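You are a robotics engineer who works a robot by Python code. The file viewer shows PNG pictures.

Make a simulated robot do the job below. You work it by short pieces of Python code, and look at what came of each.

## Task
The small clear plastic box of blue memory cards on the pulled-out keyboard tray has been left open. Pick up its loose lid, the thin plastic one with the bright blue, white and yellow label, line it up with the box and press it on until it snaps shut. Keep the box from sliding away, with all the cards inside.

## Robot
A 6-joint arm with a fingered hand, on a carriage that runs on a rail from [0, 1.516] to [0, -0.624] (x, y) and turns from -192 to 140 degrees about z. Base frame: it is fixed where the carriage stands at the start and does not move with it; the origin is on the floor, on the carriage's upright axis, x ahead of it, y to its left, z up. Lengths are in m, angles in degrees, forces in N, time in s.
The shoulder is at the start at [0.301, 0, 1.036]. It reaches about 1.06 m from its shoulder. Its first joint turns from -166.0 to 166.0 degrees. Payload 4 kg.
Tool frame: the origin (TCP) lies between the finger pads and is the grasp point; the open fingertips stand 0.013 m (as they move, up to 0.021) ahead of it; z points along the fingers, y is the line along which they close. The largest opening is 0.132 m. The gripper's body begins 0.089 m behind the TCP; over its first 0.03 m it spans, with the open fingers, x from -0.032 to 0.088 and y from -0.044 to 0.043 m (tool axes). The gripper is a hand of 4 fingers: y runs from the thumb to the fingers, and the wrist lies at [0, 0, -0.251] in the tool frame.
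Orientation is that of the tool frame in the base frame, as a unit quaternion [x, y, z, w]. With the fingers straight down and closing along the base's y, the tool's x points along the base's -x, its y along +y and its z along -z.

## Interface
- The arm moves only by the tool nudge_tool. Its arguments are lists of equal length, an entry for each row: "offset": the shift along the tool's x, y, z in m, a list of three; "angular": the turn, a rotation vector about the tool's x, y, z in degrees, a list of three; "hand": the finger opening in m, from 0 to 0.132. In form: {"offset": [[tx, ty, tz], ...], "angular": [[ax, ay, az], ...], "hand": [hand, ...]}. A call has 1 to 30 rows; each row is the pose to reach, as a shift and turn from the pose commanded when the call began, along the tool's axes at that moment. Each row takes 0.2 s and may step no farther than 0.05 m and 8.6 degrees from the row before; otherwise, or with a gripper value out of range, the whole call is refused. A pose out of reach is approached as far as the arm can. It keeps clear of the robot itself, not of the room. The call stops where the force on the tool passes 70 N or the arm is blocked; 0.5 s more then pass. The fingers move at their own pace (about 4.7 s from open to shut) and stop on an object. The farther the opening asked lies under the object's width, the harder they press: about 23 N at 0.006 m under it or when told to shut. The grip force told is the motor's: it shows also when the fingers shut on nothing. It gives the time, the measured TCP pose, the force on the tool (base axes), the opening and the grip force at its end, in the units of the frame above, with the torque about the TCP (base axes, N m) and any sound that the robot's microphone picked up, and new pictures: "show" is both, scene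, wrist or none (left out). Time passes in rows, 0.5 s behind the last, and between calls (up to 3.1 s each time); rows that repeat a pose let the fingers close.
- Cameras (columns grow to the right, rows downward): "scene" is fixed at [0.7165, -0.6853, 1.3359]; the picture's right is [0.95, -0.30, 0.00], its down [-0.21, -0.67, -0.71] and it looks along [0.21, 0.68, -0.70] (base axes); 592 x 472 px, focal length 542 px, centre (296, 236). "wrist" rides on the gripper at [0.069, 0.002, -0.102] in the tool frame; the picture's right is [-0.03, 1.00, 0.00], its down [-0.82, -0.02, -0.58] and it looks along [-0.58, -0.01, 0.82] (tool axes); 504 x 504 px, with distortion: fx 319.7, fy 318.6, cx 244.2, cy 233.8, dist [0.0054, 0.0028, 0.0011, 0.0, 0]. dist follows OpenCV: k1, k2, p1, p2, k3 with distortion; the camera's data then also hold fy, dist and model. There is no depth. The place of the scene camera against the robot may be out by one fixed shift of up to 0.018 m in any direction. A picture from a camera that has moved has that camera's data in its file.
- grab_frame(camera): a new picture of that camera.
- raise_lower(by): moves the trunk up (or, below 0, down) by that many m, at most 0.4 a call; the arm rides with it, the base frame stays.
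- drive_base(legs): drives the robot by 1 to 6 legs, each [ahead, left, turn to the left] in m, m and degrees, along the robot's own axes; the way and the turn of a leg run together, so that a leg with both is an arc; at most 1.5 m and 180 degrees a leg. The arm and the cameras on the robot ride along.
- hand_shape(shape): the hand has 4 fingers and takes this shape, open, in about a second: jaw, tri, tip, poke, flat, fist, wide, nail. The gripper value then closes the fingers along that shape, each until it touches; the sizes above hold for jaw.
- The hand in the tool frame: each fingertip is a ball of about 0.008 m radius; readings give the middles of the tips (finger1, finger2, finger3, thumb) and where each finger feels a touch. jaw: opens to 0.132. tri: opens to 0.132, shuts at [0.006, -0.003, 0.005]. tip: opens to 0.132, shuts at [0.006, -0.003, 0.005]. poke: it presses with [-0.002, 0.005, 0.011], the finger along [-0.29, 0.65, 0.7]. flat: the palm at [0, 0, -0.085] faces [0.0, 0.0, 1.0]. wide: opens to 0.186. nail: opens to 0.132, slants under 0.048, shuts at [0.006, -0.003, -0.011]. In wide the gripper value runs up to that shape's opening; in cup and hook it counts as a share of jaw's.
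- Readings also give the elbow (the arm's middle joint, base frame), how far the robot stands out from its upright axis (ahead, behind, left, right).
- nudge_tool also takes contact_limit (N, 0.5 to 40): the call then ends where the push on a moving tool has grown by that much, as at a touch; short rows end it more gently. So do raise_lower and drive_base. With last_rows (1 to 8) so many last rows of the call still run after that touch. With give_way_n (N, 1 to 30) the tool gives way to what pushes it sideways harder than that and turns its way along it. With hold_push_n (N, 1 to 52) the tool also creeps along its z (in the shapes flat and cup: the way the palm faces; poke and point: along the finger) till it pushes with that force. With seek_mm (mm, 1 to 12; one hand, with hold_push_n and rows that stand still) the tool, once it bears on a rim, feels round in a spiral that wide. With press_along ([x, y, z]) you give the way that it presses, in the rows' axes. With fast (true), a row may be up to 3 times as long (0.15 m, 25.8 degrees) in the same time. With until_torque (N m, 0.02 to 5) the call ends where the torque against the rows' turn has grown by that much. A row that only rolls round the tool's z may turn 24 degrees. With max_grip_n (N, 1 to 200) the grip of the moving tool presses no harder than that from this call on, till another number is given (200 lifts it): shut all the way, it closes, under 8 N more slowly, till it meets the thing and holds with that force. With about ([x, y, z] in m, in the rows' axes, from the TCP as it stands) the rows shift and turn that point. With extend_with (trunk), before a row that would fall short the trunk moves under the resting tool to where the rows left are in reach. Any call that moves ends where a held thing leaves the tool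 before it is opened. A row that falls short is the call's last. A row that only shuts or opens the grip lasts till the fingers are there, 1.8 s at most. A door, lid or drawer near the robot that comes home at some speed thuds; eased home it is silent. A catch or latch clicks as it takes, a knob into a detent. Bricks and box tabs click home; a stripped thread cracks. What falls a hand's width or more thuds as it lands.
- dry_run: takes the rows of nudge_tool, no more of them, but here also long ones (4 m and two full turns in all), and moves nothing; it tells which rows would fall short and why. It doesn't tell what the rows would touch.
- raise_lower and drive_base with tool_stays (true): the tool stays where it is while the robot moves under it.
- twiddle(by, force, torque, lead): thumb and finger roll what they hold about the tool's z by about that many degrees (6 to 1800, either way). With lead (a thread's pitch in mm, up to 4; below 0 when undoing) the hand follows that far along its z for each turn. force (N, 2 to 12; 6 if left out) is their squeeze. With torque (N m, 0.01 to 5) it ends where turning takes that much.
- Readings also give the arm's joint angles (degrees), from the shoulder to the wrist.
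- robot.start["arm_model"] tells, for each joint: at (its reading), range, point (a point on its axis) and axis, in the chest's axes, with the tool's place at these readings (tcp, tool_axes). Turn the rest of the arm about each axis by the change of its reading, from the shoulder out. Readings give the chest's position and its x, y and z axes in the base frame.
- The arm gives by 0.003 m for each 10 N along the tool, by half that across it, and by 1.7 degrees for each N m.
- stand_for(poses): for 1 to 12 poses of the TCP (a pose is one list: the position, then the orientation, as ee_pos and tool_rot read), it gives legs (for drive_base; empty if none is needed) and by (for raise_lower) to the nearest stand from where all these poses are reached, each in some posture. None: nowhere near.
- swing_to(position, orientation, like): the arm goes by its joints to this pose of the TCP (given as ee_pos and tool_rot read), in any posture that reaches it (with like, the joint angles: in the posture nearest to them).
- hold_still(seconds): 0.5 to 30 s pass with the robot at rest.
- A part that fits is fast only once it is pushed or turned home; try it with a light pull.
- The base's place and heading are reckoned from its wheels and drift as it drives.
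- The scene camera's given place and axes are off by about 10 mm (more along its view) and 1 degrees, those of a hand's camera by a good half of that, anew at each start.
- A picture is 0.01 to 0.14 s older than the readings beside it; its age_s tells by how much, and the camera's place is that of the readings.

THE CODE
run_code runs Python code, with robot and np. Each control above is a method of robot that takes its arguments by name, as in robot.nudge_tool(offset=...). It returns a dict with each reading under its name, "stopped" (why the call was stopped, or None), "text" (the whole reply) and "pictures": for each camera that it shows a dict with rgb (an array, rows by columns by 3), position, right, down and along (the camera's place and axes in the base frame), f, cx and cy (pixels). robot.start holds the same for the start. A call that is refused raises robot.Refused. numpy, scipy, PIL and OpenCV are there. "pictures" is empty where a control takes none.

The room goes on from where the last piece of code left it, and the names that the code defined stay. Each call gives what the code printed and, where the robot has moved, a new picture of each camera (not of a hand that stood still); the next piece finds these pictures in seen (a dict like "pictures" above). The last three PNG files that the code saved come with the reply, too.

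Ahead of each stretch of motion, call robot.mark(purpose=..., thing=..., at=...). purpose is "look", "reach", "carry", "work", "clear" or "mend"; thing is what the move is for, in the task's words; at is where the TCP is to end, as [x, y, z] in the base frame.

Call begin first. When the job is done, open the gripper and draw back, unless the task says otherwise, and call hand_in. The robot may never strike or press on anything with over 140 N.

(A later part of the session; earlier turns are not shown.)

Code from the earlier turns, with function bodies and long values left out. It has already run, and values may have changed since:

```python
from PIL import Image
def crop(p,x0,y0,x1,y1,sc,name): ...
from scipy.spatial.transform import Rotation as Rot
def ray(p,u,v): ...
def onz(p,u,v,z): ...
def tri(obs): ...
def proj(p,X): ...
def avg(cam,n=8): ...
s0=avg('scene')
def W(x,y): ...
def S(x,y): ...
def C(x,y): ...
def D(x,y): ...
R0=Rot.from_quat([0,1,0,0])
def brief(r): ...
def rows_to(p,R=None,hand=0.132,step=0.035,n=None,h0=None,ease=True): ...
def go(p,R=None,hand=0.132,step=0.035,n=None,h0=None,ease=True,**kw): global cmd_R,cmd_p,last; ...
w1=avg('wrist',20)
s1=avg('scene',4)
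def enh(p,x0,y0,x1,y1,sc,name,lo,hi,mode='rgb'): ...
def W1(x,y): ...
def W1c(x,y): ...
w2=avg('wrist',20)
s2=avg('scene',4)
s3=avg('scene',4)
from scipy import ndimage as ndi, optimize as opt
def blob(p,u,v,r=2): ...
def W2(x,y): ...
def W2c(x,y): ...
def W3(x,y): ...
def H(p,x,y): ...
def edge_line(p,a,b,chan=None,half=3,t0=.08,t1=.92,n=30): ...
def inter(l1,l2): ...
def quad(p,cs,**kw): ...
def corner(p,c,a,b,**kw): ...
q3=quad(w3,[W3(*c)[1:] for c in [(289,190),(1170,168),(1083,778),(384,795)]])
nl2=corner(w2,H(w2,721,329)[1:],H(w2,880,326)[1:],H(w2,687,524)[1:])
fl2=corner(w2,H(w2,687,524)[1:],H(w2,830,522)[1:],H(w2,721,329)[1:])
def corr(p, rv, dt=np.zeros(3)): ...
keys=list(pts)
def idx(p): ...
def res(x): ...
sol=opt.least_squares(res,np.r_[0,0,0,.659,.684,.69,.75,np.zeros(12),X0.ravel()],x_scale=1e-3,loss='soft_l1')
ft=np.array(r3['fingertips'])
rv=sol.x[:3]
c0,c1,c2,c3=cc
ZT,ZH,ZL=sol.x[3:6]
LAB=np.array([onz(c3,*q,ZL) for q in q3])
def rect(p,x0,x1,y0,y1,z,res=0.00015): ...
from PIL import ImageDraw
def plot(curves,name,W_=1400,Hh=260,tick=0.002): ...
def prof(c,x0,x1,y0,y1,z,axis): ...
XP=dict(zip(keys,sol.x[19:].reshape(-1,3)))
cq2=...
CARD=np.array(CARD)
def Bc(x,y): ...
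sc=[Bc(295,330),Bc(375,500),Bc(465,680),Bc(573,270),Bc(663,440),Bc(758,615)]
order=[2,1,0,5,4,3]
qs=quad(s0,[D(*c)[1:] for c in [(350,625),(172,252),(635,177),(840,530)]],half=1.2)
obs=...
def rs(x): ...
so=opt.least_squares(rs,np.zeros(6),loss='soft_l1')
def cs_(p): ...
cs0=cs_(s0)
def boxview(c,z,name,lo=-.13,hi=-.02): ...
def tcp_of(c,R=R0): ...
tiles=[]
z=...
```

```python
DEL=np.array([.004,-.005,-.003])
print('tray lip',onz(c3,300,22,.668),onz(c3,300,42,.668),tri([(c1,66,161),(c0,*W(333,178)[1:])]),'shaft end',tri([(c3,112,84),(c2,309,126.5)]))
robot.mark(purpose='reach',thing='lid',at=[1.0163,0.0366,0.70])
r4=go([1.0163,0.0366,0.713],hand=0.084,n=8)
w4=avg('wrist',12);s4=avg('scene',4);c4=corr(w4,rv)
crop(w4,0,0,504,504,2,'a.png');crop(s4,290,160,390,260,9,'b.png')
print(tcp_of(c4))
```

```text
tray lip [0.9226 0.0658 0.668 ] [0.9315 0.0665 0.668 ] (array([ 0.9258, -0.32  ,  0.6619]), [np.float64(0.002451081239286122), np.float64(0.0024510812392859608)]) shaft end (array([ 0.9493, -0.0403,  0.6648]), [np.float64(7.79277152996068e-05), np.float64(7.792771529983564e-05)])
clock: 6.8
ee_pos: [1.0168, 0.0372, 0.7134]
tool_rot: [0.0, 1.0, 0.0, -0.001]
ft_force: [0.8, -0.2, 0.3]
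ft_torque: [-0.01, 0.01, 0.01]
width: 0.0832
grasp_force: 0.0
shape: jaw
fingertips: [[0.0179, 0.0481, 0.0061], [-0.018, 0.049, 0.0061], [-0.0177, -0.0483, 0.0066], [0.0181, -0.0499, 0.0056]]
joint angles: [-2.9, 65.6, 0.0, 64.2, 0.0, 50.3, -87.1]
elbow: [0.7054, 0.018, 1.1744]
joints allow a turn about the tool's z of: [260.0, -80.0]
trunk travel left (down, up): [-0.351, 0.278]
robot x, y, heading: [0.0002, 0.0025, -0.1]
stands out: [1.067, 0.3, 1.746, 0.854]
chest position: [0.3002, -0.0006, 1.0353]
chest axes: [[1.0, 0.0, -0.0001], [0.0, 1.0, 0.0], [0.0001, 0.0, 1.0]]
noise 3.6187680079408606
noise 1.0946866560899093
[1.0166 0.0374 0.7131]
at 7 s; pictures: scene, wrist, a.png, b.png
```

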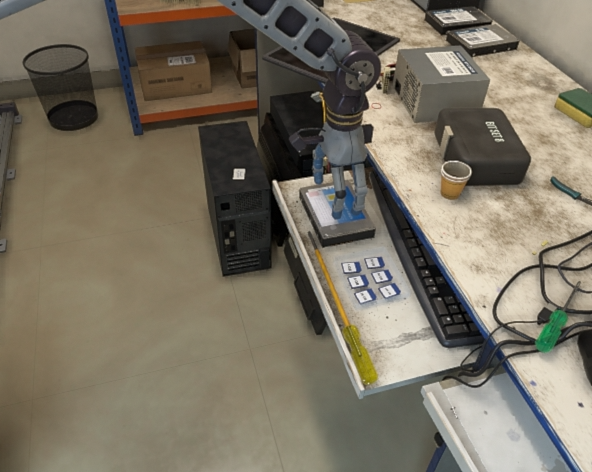

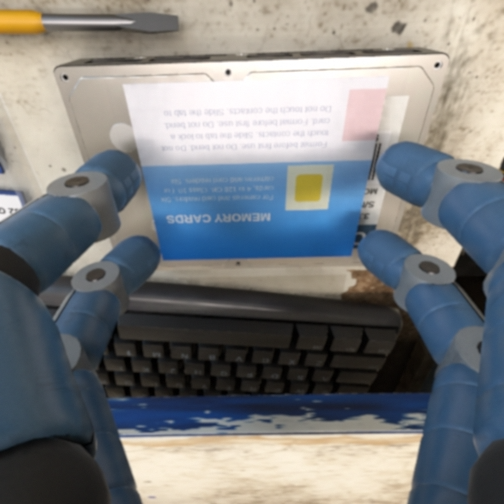

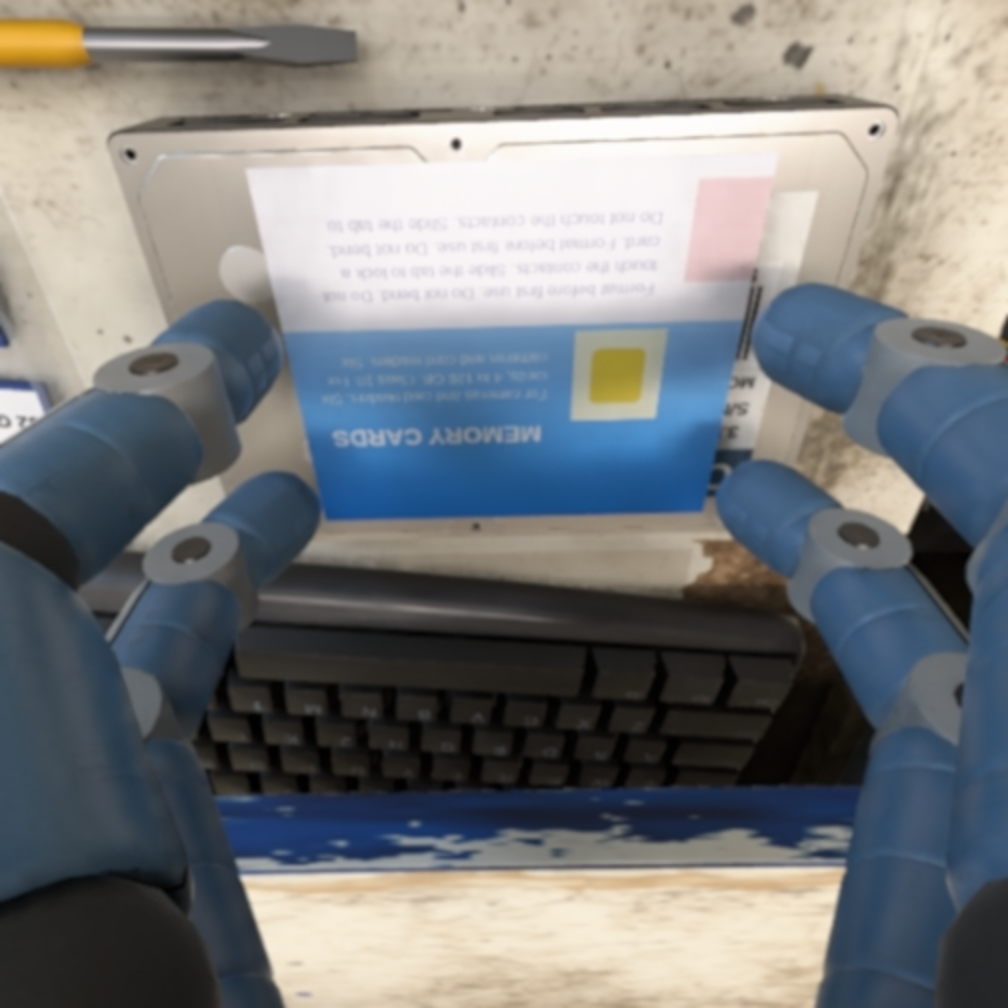

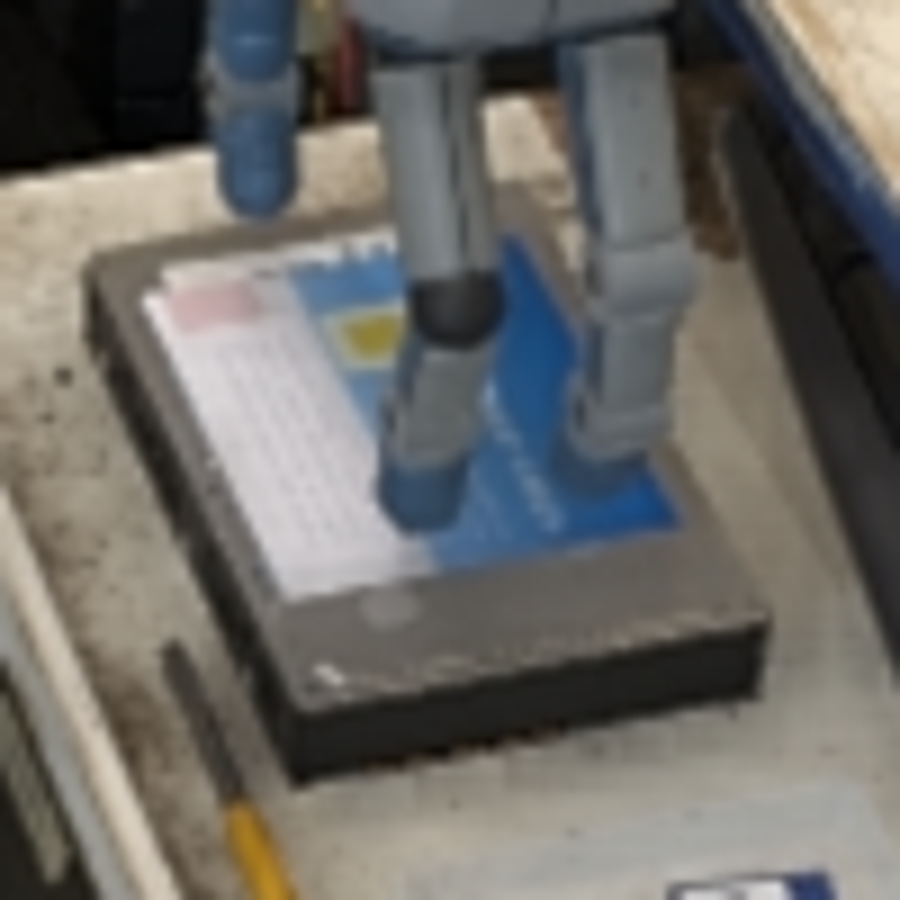

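```python
q4=quad(w4,[H(w4,*c)[1:] for c in [(247,169),(777,153),(702,513),(326,519)]],half=2)
for a,b in zip(q3,q4):print(tri([(c3,*a),(c4,*b)]),onz(c4,*b,ZL))
print(tri([(c2,*nl2),(c4,*q4[0])]),tri([(c2,*fl2),(c4,*q4[3])]))
def zscan(ca,cb,x0,x1,y0,y1,zs=np.arange(.679,.689,.0002)):
    o=[]
    for z in zs:
        a=rect(ca,x0,x1,y0,y1,z)[0].mean(2);b=rect(cb,x0,x1,y0,y1,z)[0].mean(2)
        ga=np.array(np.gradient(ndi.gaussian_filter(a,2)));gb=np.array(np.gradient(ndi.gaussian_filter(b,2)))
        o.append(np.corrcoef(ga.ravel(),gb.ravel())[0,1])
    return round(zs[np.argmax(o)],4),round(max(o),2)
print('sticker',zscan(c2,c4,.981,.995,-.021,-.012),'label',zscan(c2,c4,.975,1.005,-.005,.02),'screw',zscan(c2,c4,.964,.970,-.033,-.027))
enh(w4,40,40,460,290,3.4,'a.png',140,240)
enh(w4,40,40,460,290,3.4,'b.png',-35,-5,'br')
```

```text
(array([ 0.9703, -0.0085,  0.6822]), [np.float64(0.00010062735073301339), np.float64(0.00010062735073289326)]) [ 0.9697 -0.0073  0.6853]
(array([0.9691, 0.0904, 0.688 ]), [np.float64(0.00013874441589289177), np.float64(0.00013874441589281858)]) [0.9696 0.0916 0.6853]
(array([1.05  , 0.089 , 0.6916]), [np.float64(0.00016133497184755893), np.float64(0.0001613349718474687)]) [1.055  0.0916 0.6853]
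(array([ 1.0604, -0.0095,  0.6782]), [np.float64(0.000207013890169019), np.float64(0.00020701389016875482)]) [ 1.0549 -0.007   0.6853]
(array([ 0.9698, -0.0075,  0.6847]), [np.float64(2.2391839301654204e-05), np.float64(2.239183930183043e-05)]) (array([ 1.0559, -0.0074,  0.684 ]), [np.float64(2.9759872499032893e-05), np.float64(2.9759872498949622e-05)])
sticker (np.float64(0.6828), np.float64(0.67)) label (np.float64(0.6848), np.float64(0.76)) screw (np.float64(0.6804), np.float64(0.74))
at 7 s; pictures: a.png, b.png
```

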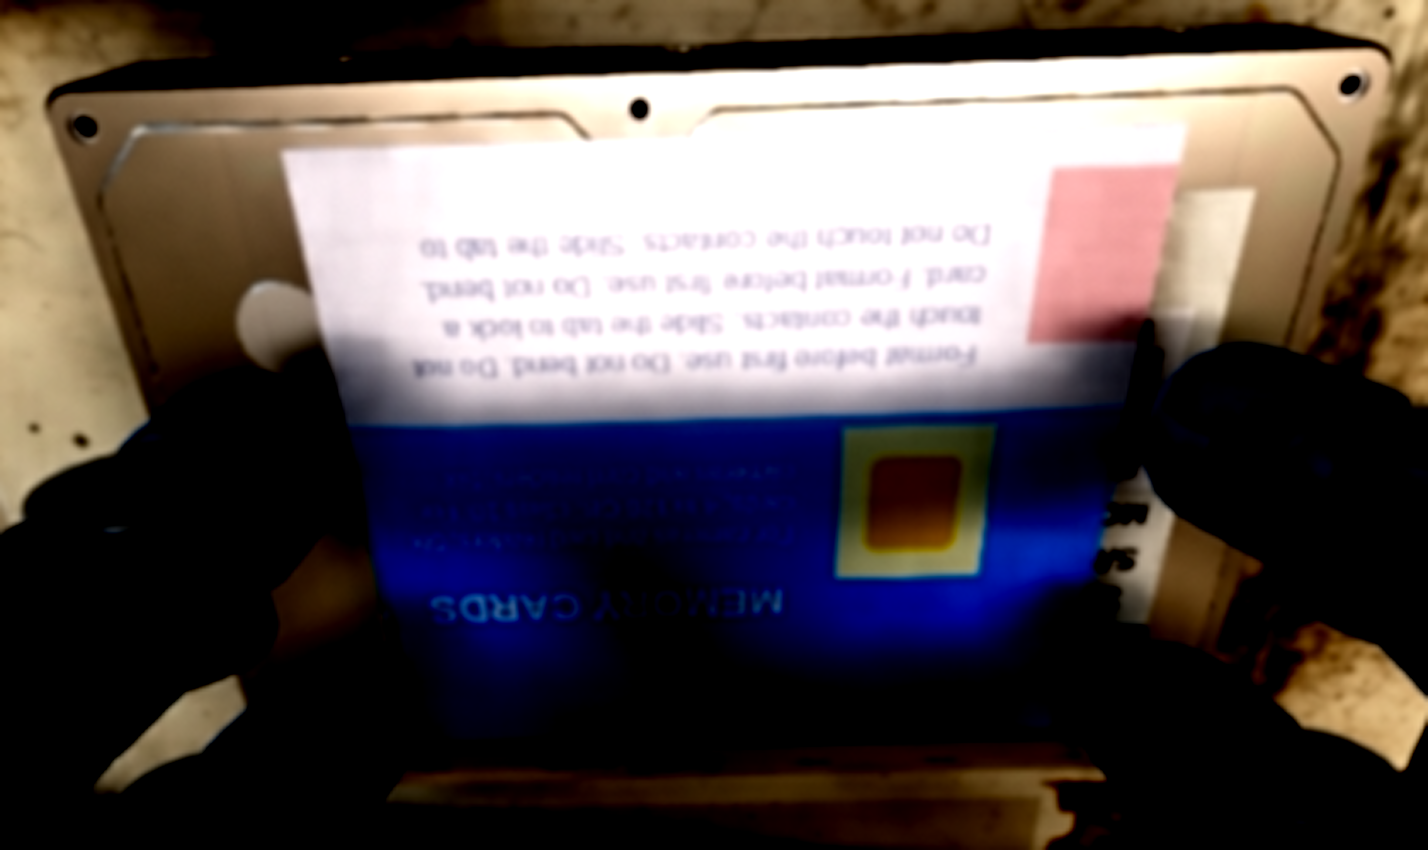

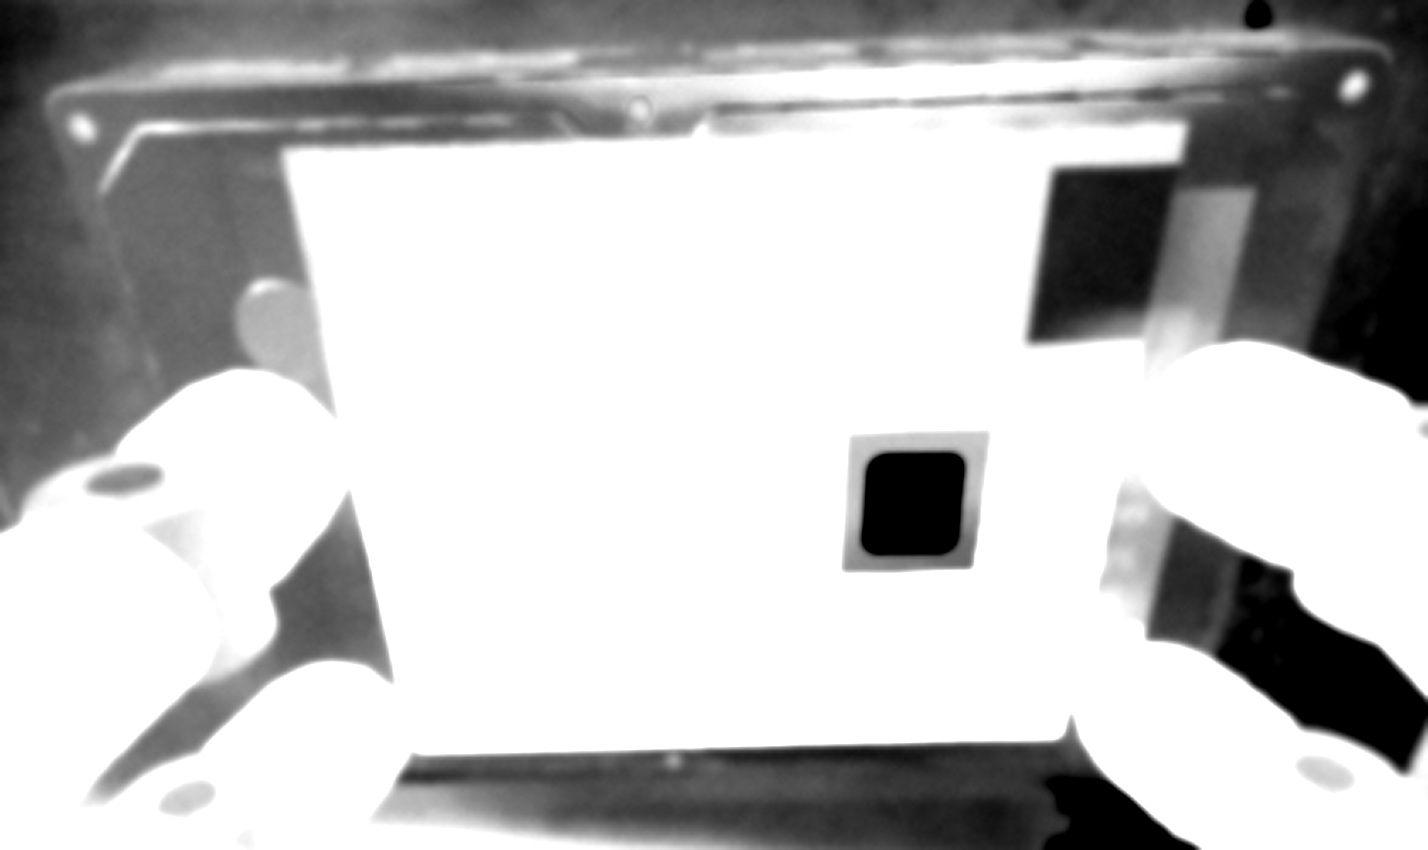

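```python
robot.mark(purpose='reach',thing='lid',at=[1.0163,0.0366,0.696])
r5=go([1.0163,0.0366,0.691],hand=0.084,n=11,ease=False,contact_limit=2.0)
w5=avg('wrist',6);c5=corr(w5,rv);print(tcp_of(c5))
```

```text
clock: 9.3
ee_pos: [1.0172, 0.0367, 0.6978]
tool_rot: [0.0, 1.0, 0.0, 0.0]
ft_force: [-0.6, 0.2, 0.5]
ft_torque: [0.0, 0.01, -0.03]
width: 0.0834
grasp_force: 0.0
shape: jaw
fingertips: [[0.0179, 0.0481, 0.0061], [-0.018, 0.049, 0.0061], [-0.0181, -0.0505, 0.0061], [0.0181, -0.0499, 0.0056]]
joint angles: [-2.9, 67.1, 0.0, 63.7, 0.0, 49.3, -87.1]
elbow: [0.7062, 0.021, 1.163]
joints allow a turn about the tool's z of: [260.0, -80.0]
trunk travel left (down, up): [-0.351, 0.278]
robot x, y, heading: [0.0002, 0.0025, -0.1]
stands out: [1.068, 0.3, 1.746, 0.854]
chest position: [0.3002, -0.0006, 1.0353]
chest axes: [[1.0, 0.0, 0.0], [0.0, 1.0, 0.0], [0.0, 0.0, 1.0]]
stopped in row 10: the force on the tool changed by as much as was asked; the commanded pose now lies on the row's line, as far along as the tool got
noise 9.134777380935606
[1.0174 0.0366 0.6973]
at 9 s; pictures: scene, wrist
```

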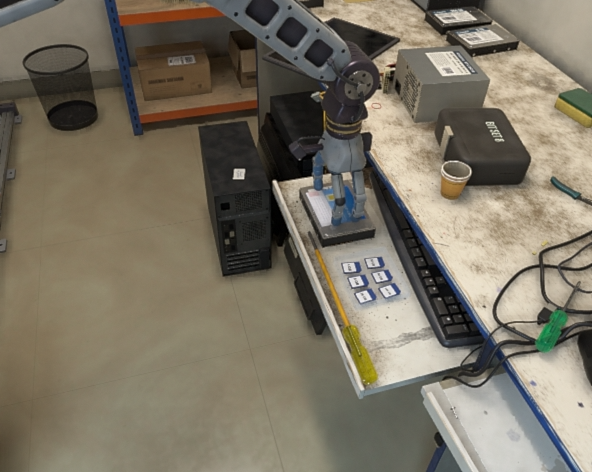

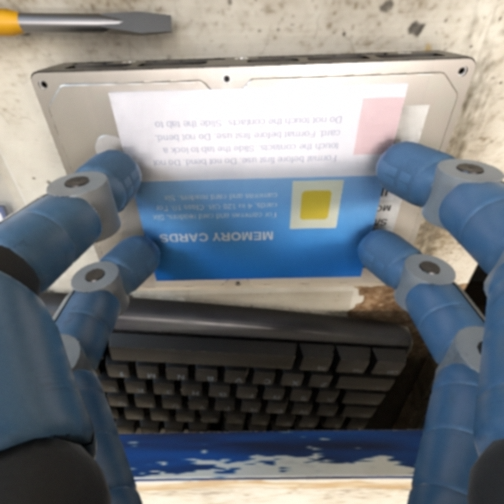

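```python
cmd_p=np.array([1.0163,0.0366,0.6973]);cmd_R=R0
def yaw(a):return Rot.from_euler('z',a,degrees=True)*R0
T=np.array([1.0163-.0303,0.0366-.053,0.6973])
rw=rows_to(T,yaw(45),0.084,n=15)
for k,z0 in(('offset',[0,0,0]),('angular',[0,0,0]),('hand',0.084)):rw[k]=[z0]*3+rw[k]
robot.mark(purpose='work',thing='lid',at=T.tolist())
r6=robot.nudge_tool(**rw,hold_push_n=3.5);brief(r6)
w6=avg('wrist',8);s6=avg('scene',4);c6=corr(w6,rv);print(tcp_of(c6,yaw(45)))
crop(w6,0,0,504,504,2,'a.png');crop(s6,280,170,410,310,7,'b.png')
```

```text
clock: 13.4
ee_pos: [0.9863, -0.016, 0.6965]
tool_rot: [-0.381, 0.925, 0.003, -0.001]
ft_force: [0.9, 0.7, 2.4]
ft_torque: [0.17, 0.04, -0.03]
width: 0.084
grasp_force: 0.1
shape: jaw
fingertips: [[0.0183, 0.0495, 0.0052], [-0.018, 0.0486, 0.0048], [-0.0183, -0.0506, 0.0052], [0.0181, -0.0499, 0.0056]]
touch: [-, [-0.0232, 0.0513, 0.0133], -, -]
joint angles: [1.5, 63.4, 0.0, 72.6, 0.5, 44.4, -136.7]
elbow: [0.6982, -0.0105, 1.1901]
joints allow a turn about the tool's z of: [310.0, -30.0]
trunk travel left (down, up): [-0.351, 0.278]
robot x, y, heading: [0.0002, 0.0025, -0.1]
stands out: [1.058, 0.3, 1.746, 0.854]
chest position: [0.3001, -0.0006, 1.0353]
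chest axes: [[1.0, 0.0, 0.0001], [0.0, 1.0, 0.0], [-0.0001, 0.0, 1.0]]
noise 1.643534612286982
noise 1.0950076294121462
[ 0.9863 -0.0168  0.6965]
at 13 s; pictures: scene, wrist, a.png, b.png
```

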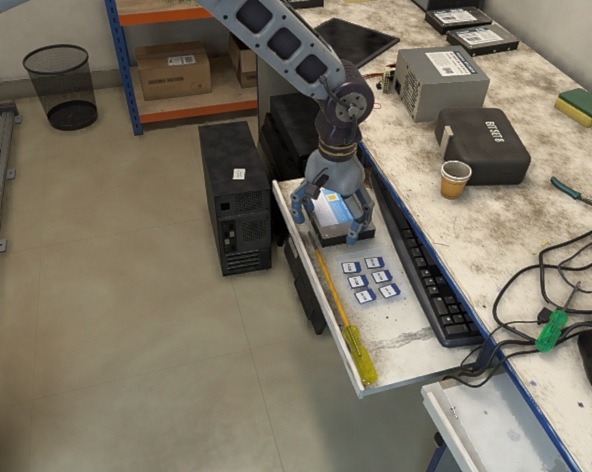

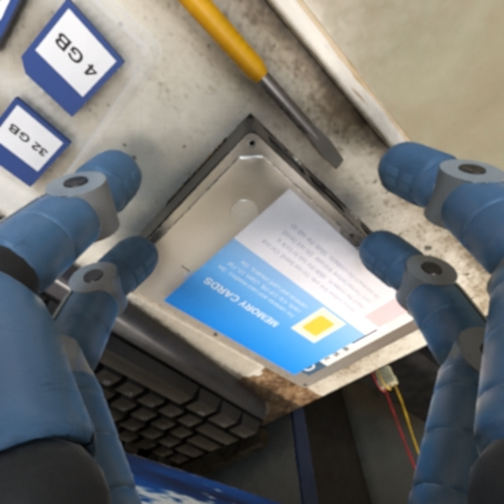

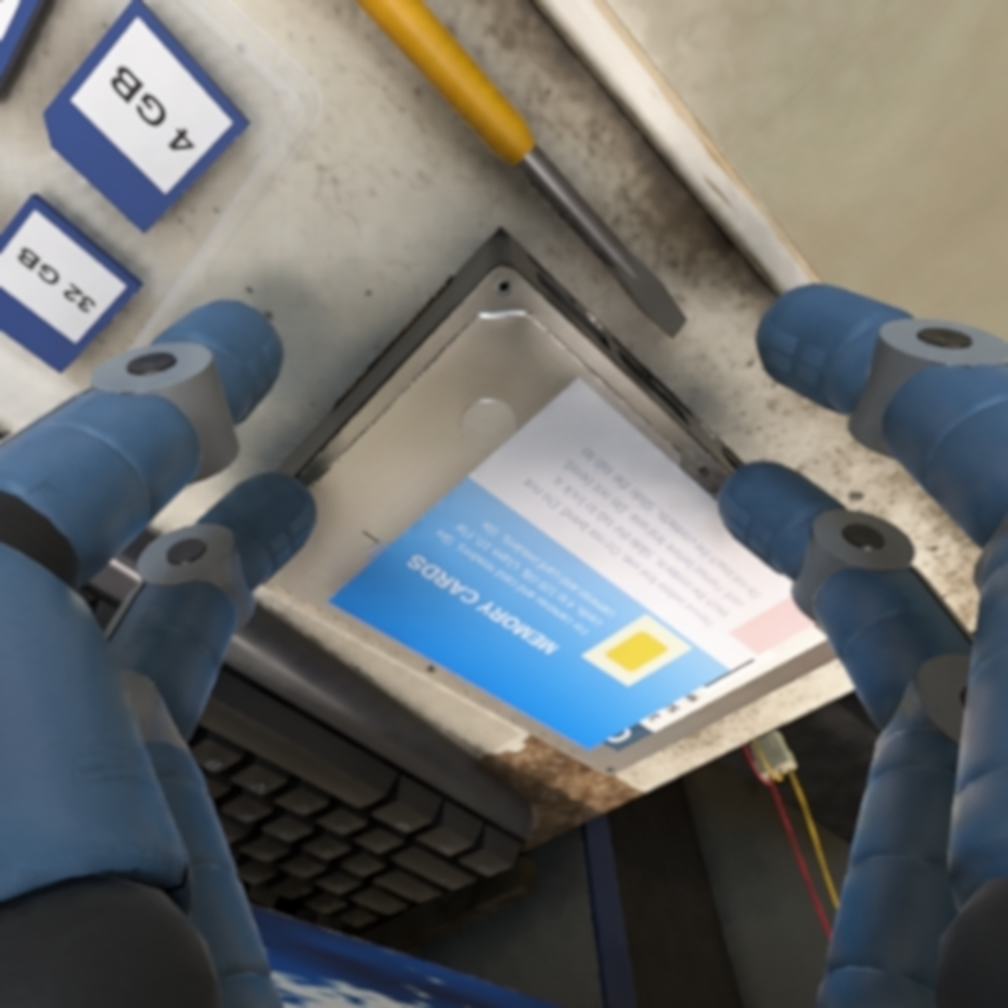

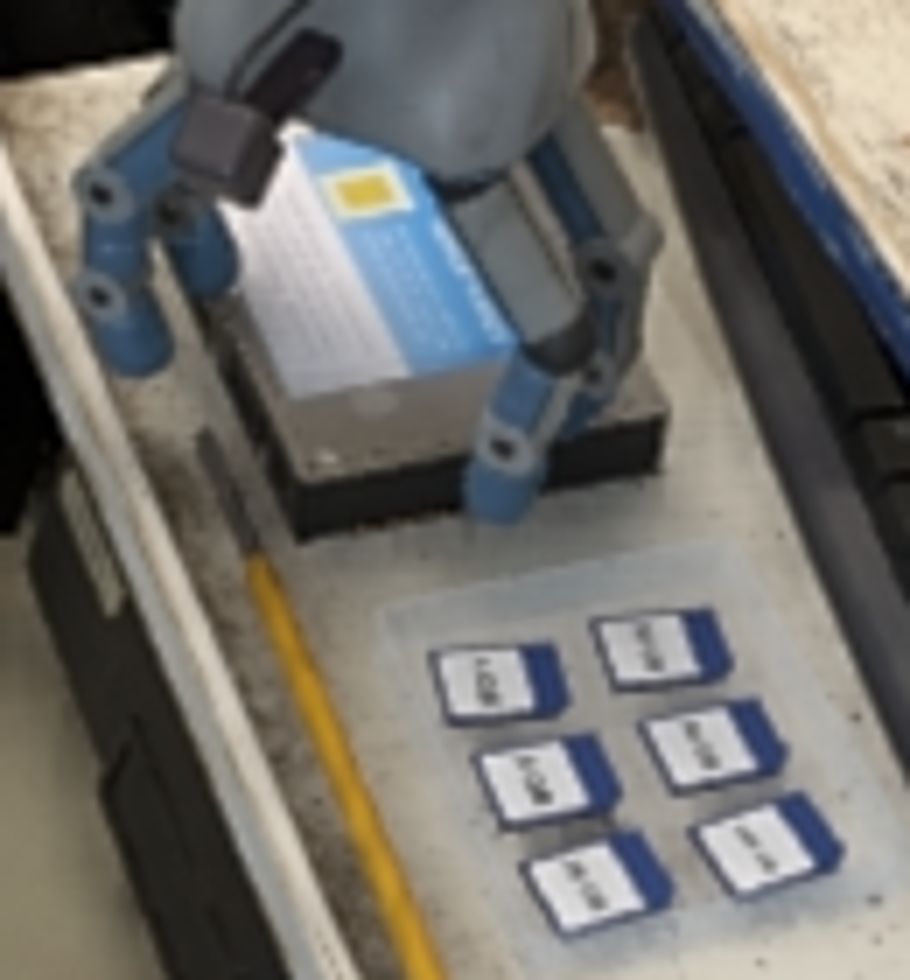

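```python
cmd_p=np.array([T[0],T[1],0.6958]);cmd_R=yaw(45);last=r6
a=corner(w6,H(w6,579,379)[1:],H(w6,680,465)[1:],H(w6,480,467)[1:],half=2);b=corner(w6,H(w6,329,601)[1:],H(w6,590,751)[1:],H(w6,465,481)[1:],half=2);c_=corner(w6,H(w6,590,751)[1:],H(w6,329,601)[1:],H(w6,725,668)[1:],half=1.5)
print([onz(c6,*q,ZL) for q in (a,b,c_)]);print(LAB)
for k,q in(('hNL',(504,287)),('hFM',(431,668)),('hNM',(704,470))):print(k,onz(c6,*blob(*H(w6,*q))[1:],ZH),XP[k])
print(onz(c6,*blob(*H(w6,268,315))[1:],ZT),XP['tH'])
d=np.abs(s6['rgbf']/s6['rgbf'].mean()-s0['rgbf']/s0['rgbf'].mean())*300
crop(d.clip(0,255),280,170,410,310,7,'b.png')
enh(w6,0,0,260,230,5,'a.png',120,220)
enh(w6,140,120,420,400,4,'c.png',70,220)
```

```text
[array([ 0.9668, -0.0108,  0.6853]), array([ 1.0527, -0.0105,  0.6853]), array([1.0531, 0.0896, 0.6853])]
[[ 0.9694 -0.0078  0.6853]
 [ 0.9698  0.0911  0.6853]
 [ 1.055   0.0908  0.6853]
 [ 1.0548 -0.0078  0.6853]]
hNL [ 0.9645 -0.0333  0.6817] [ 0.9672 -0.0302  0.6817]
hFM [1.0597 0.0291 0.6817] [1.0613 0.0315 0.6817]
hNM [0.9645 0.0289 0.6817] [0.9671 0.0314 0.6817]
[ 1.012  -0.0619  0.657 ] [ 1.0143 -0.0588  0.657 ]
at 13 s; pictures: b.png, a.png, c.png
```

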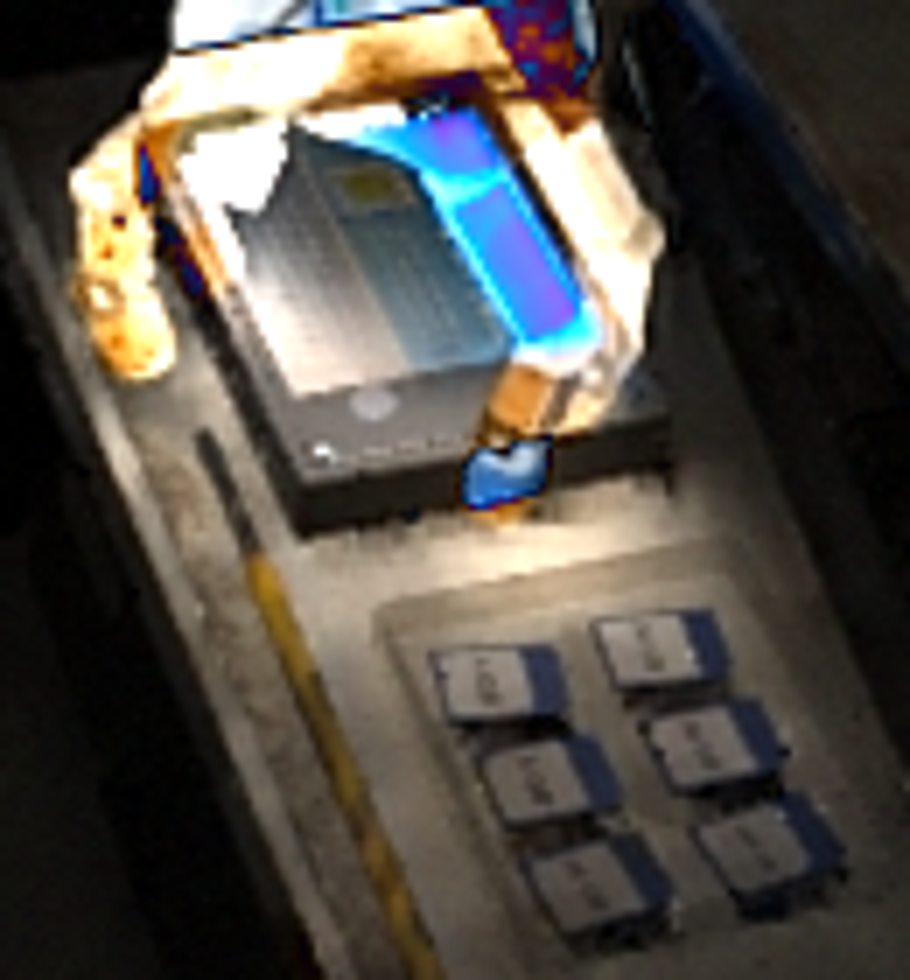

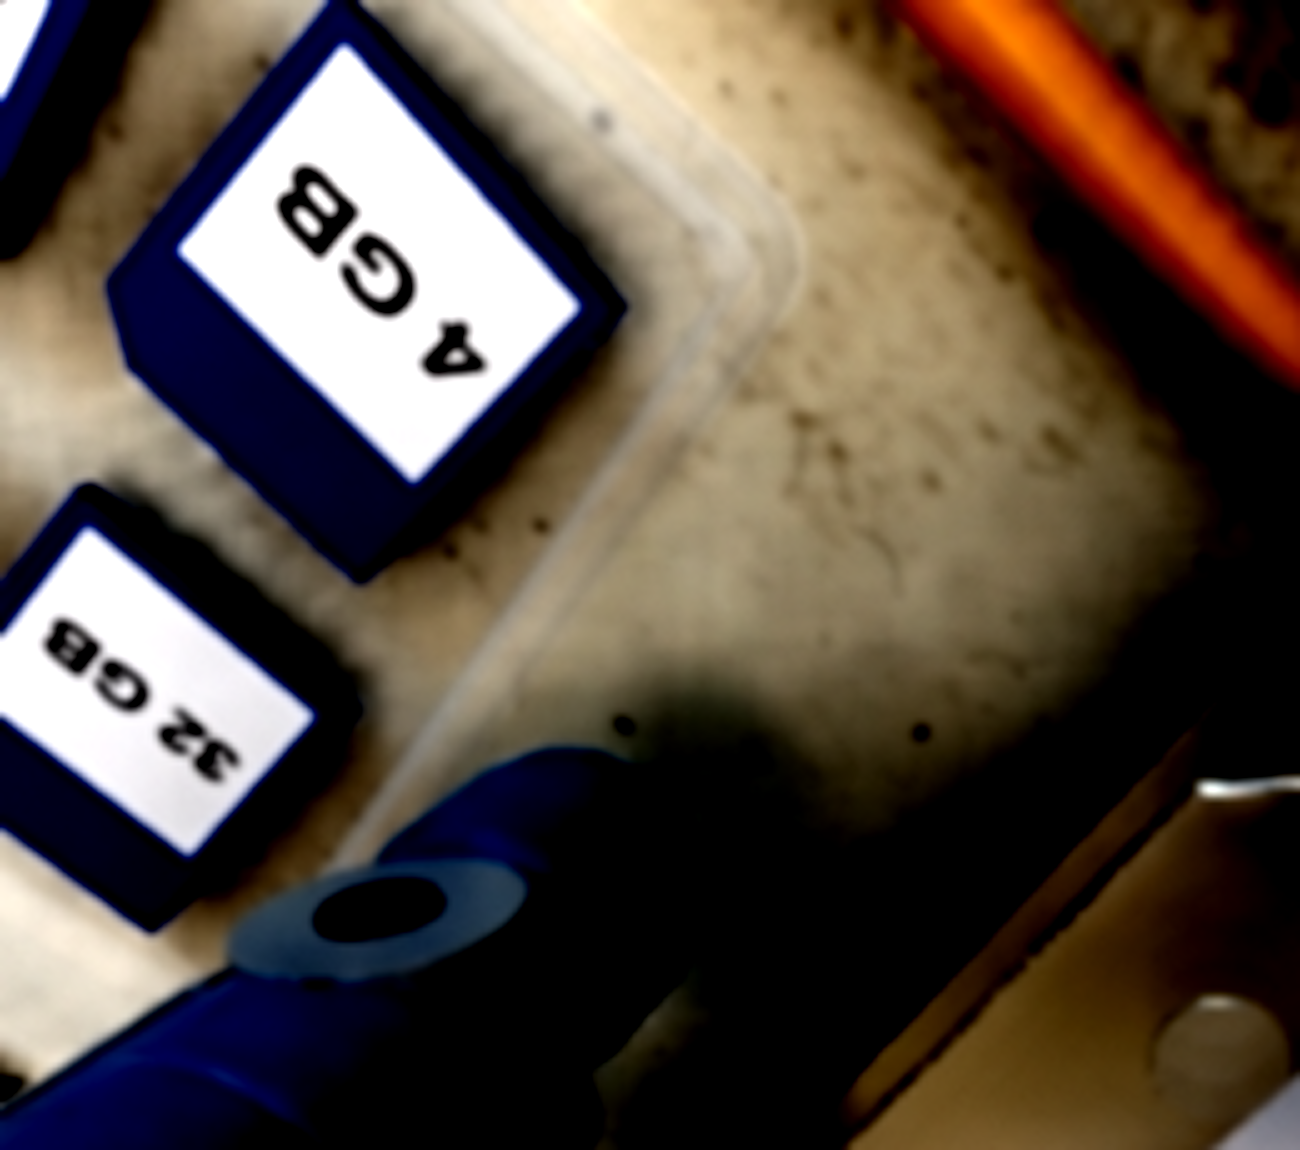

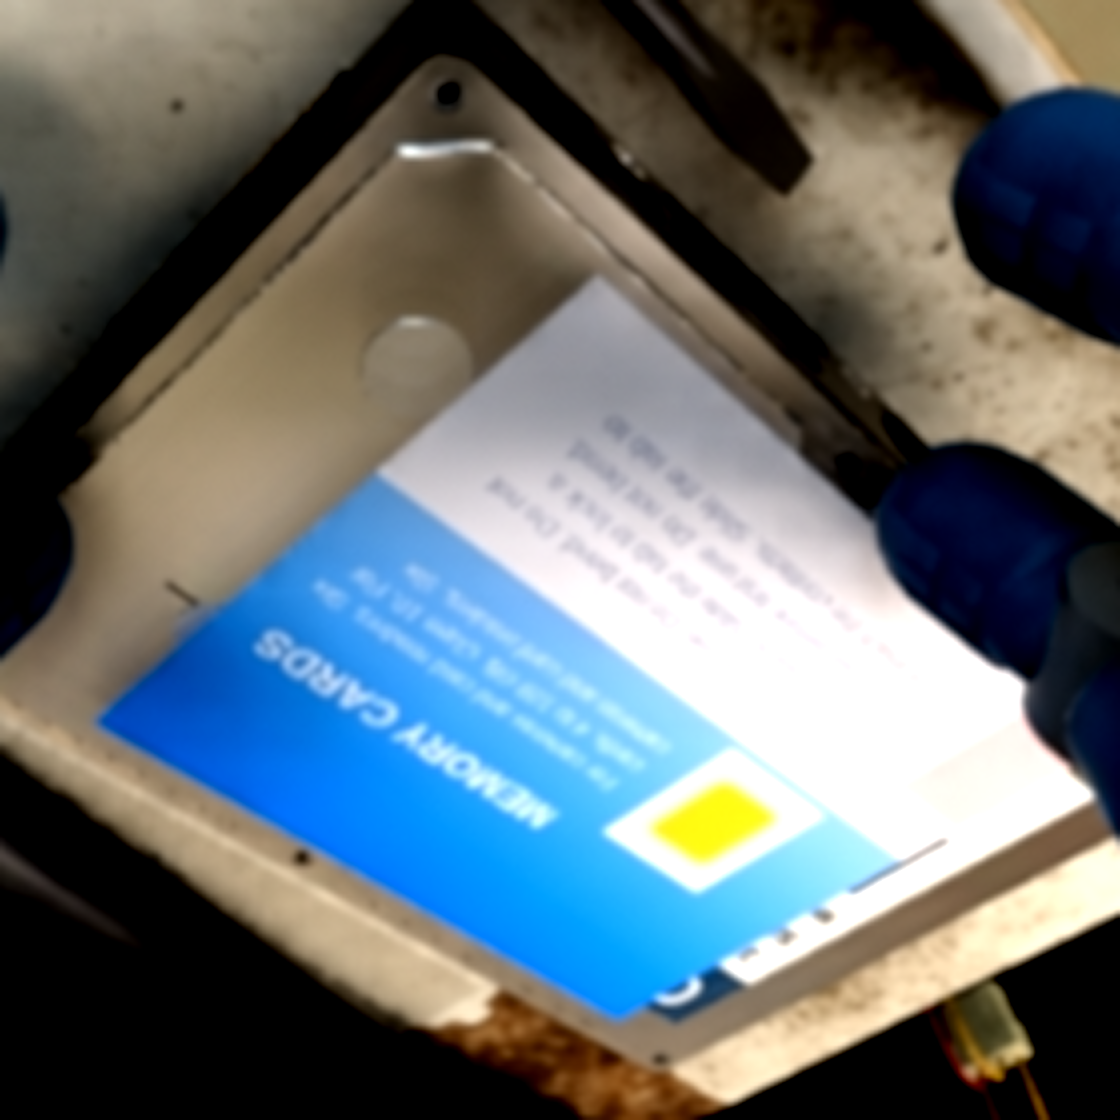

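```python
print(robot.grab_frame(camera='wrist')['text'])
for c,n,(v0,v1) in((c1,'c1',(352,386)),(c2,'c2',(340,376)),(c3,'c3',(336,374)),(c4,'c4',(388,442)),(c5,'c5',(424,486))):
    u=250;col=c['rgbf'][v0:v1,u-12:u+12].mean(1);br=col[:,2]-col[:,0]
    lo=v0+np.argmax(br>0.5*br.max())-.5;hi=v0+np.where(br>-5)[0].max()+.5
    print(n,lo,hi);c['lo']=lo;c['hi']=hi
for key in('lo','hi'):
    A=[];b=[]
    for c in(c1,c2,c3,c4,c5):
        o,d=ray(c,250,c[key]);n=np.array([-d[2],d[0]]);n/=np.linalg.norm(n);A.append(n);b.append(n@o[[0,2]])
    x=np.linalg.lstsq(np.array(A),np.array(b),rcond=None)[0];print(key,x,np.array(A)@x-b)
# finger pins in the tool frame
def toolcam(c,R):
    q=dict(c);q['position']=np.array([0.0681,0.0012,-0.1021])+R0.inv().apply(DEL)
    for k in('right','down','along'):q[k]=R.inv().apply(c[k])
    return q
def onx(p,u,v,x):
    o,d=ray(p,u,v);return o+d*(x-o[0])/d[0]
t3=toolcam(c3,R0);t4=toolcam(c4,R0)
print('open pins',onx(t3,60.5,279.5,-.009),onx(t3,467,270.5,-.009),onx(t3,484,346,-.009))
print('084 pins',onx(t4,95,274,-.009),onx(t4,429,267,-.009),onx(t4,484,347,-.009))
cs6=cs_(s6);t=tcp_of(c6,yaw(45))-DEL
for n,q in(('thumb pin1',(503,447)),('thumb knuckle',(560,350)),('f3 pin1',(592,372)),('f3 pin2',(602,270)),('f1 pin1',(101,295)),('f1 pin2',(101,190))):
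    o,d=ray(cs6,280+q[0]/7-.5,170+q[1]/7-.5);o=yaw(45).inv().apply(o-t);d=yaw(45).inv().apply(d);x=-.009 if 'f3' in n else .027
    print(n,o+d*(x-o[0])/d[0])
crop(s6,280,150,390,260,10,'b.png')
```

```text
taken
c1 361.5 379.5
c2 348.5 367.5
c3 342.5 366.5
c4 395.5 433.5
c5 432.5 478.5
lo [1.0913 0.739 ] [ 0.0006 -0.0007  0.0001  0.0002 -0.0002]
hi [1.0946 0.7535] [-0.0002  0.0001 -0.0001  0.0004 -0.0002]
open pins [-0.009  -0.0683 -0.019 ] [-0.009   0.0678 -0.0191] [-0.009   0.0558 -0.0479]
084 pins [-0.009  -0.057  -0.0167] [-0.009   0.0568 -0.0169] [-0.009   0.056  -0.0482]
thumb pin1 [ 0.027  -0.0534 -0.0164]
thumb knuckle [ 0.027  -0.0642 -0.053 ]
f3 pin1 [-0.009  -0.0613 -0.0158]
f3 pin2 [-0.009  -0.06   -0.0486]
f1 pin1 [ 0.027   0.0572 -0.0166]
f1 pin2 [ 0.027   0.0579 -0.0505]
at 13 s; pictures: b.png
```

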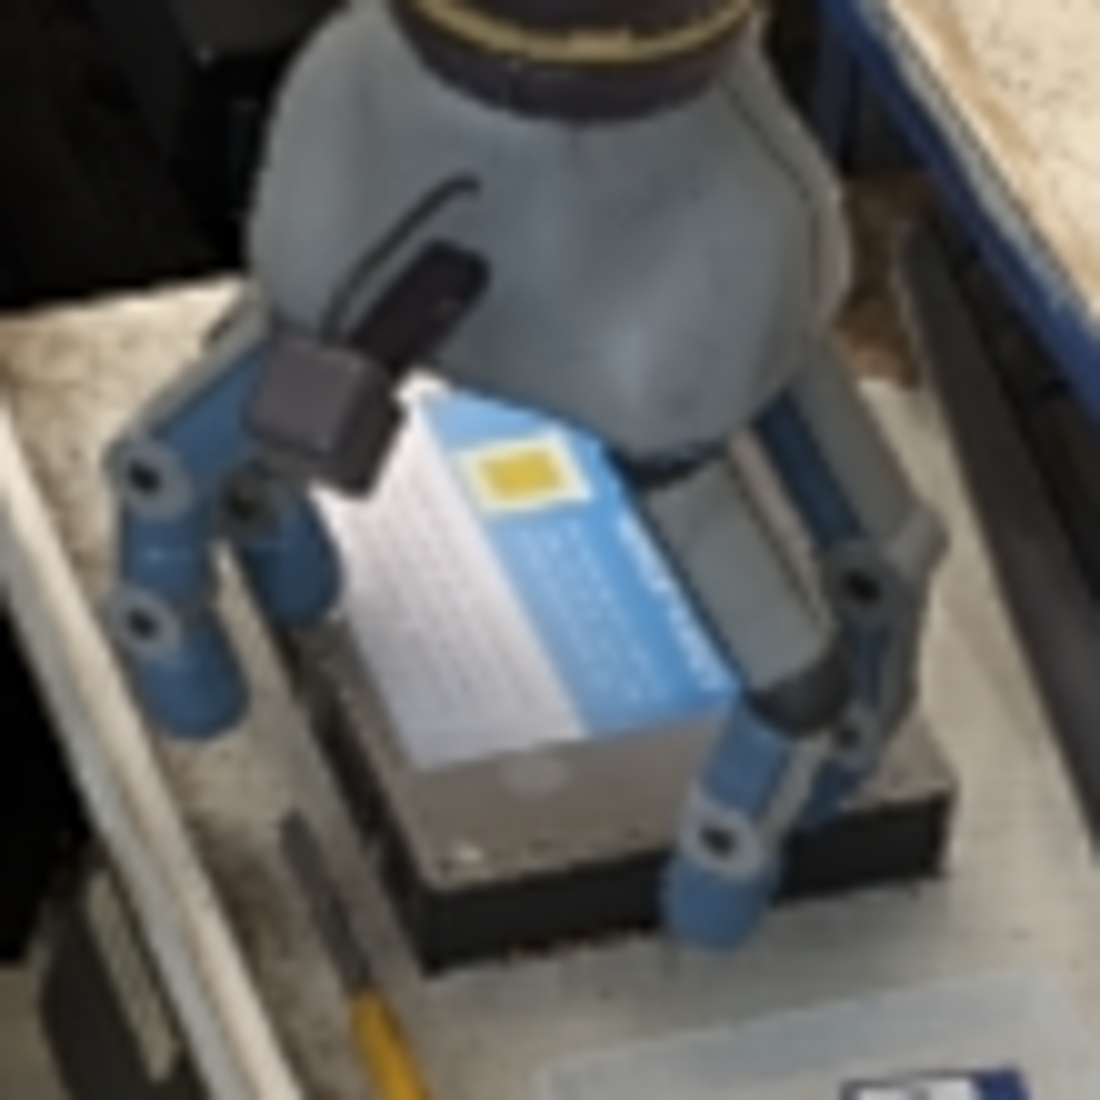

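```python
DEL=np.array([.003,-.0048,-.0025])
def path(ps,Rs,hs,**kw):
    global cmd_p,cmd_R,last
    rw=dict(offset=[cmd_R.inv().apply(np.array(p)-cmd_p).tolist() for p in ps],angular=[np.degrees((cmd_R.inv()*R).as_rotvec()).tolist() for R in Rs],hand=[float(h) for h in hs])
    r=robot.nudge_tool(**rw,**kw);last=r
    if r['stopped']:cmd_p=np.array(r['ee_pos']);cmd_R=Rot.from_quat(r['tool_rot'])
    else:cmd_p=np.array(ps[-1],float);cmd_R=Rs[-1]
    brief(r);return r
TH=39.6
G=np.array([1.0153,0.0368,0.703]);p0=cmd_p.copy()
ts=[0,.03,.13,.3,.5,.7,.87,.97,1];zs=[.701,.705,.707,.708,.708,.708,.707,.705,.703]
robot.mark(purpose='mend',thing='lid',at=[1.0153,0.0368,0.694])
r7=path([np.r_[(p0+(G-p0)*t)[:2],z] for t,z in zip(ts,zs)],[yaw(45+(TH-45)*t) for t in ts],[.084]+[.126]*8)
w7=avg('wrist',8);s7=avg('scene',3);c7=corr(w7,rv);print(tcp_of(c7,yaw(TH)))
crop(w7,0,0,504,504,2,'a.png');crop(s7,280,150,400,270,8,'b.png')
```

```text
clock: 15.6
ee_pos: [1.015, 0.0356, 0.7015]
tool_rot: [-0.34, 0.94, -0.001, 0.0]
ft_force: [0.6, 0.6, 0.5]
ft_torque: [0.02, 0.01, 0.03]
width: 0.1265
grasp_force: 0.0
shape: jaw
fingertips: [[0.0179, 0.0707, 0.0052], [-0.0173, 0.0707, 0.0047], [-0.0178, -0.071, 0.0053], [0.0181, -0.0726, 0.0049]]
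joint angles: [-2.9, 66.4, 0.0, 64.3, -0.2, 49.3, -126.7]
elbow: [0.7055, 0.0208, 1.1671]
joints allow a turn about the tool's z of: [300.0, -40.0]
trunk travel left (down, up): [-0.351, 0.278]
robot x, y, heading: [0.0002, 0.0025, -0.1]
stands out: [1.088, 0.3, 1.746, 0.854]
chest position: [0.3002, -0.0006, 1.0353]
chest axes: [[1.0, 0.0, 0.0], [0.0, 1.0, 0.0], [0.0, 0.0, 1.0]]
noise 4.016442267153214
noise 1.0928642693353499
[1.0146 0.0359 0.7023]
at 16 s; pictures: scene, wrist, a.png, b.png
```

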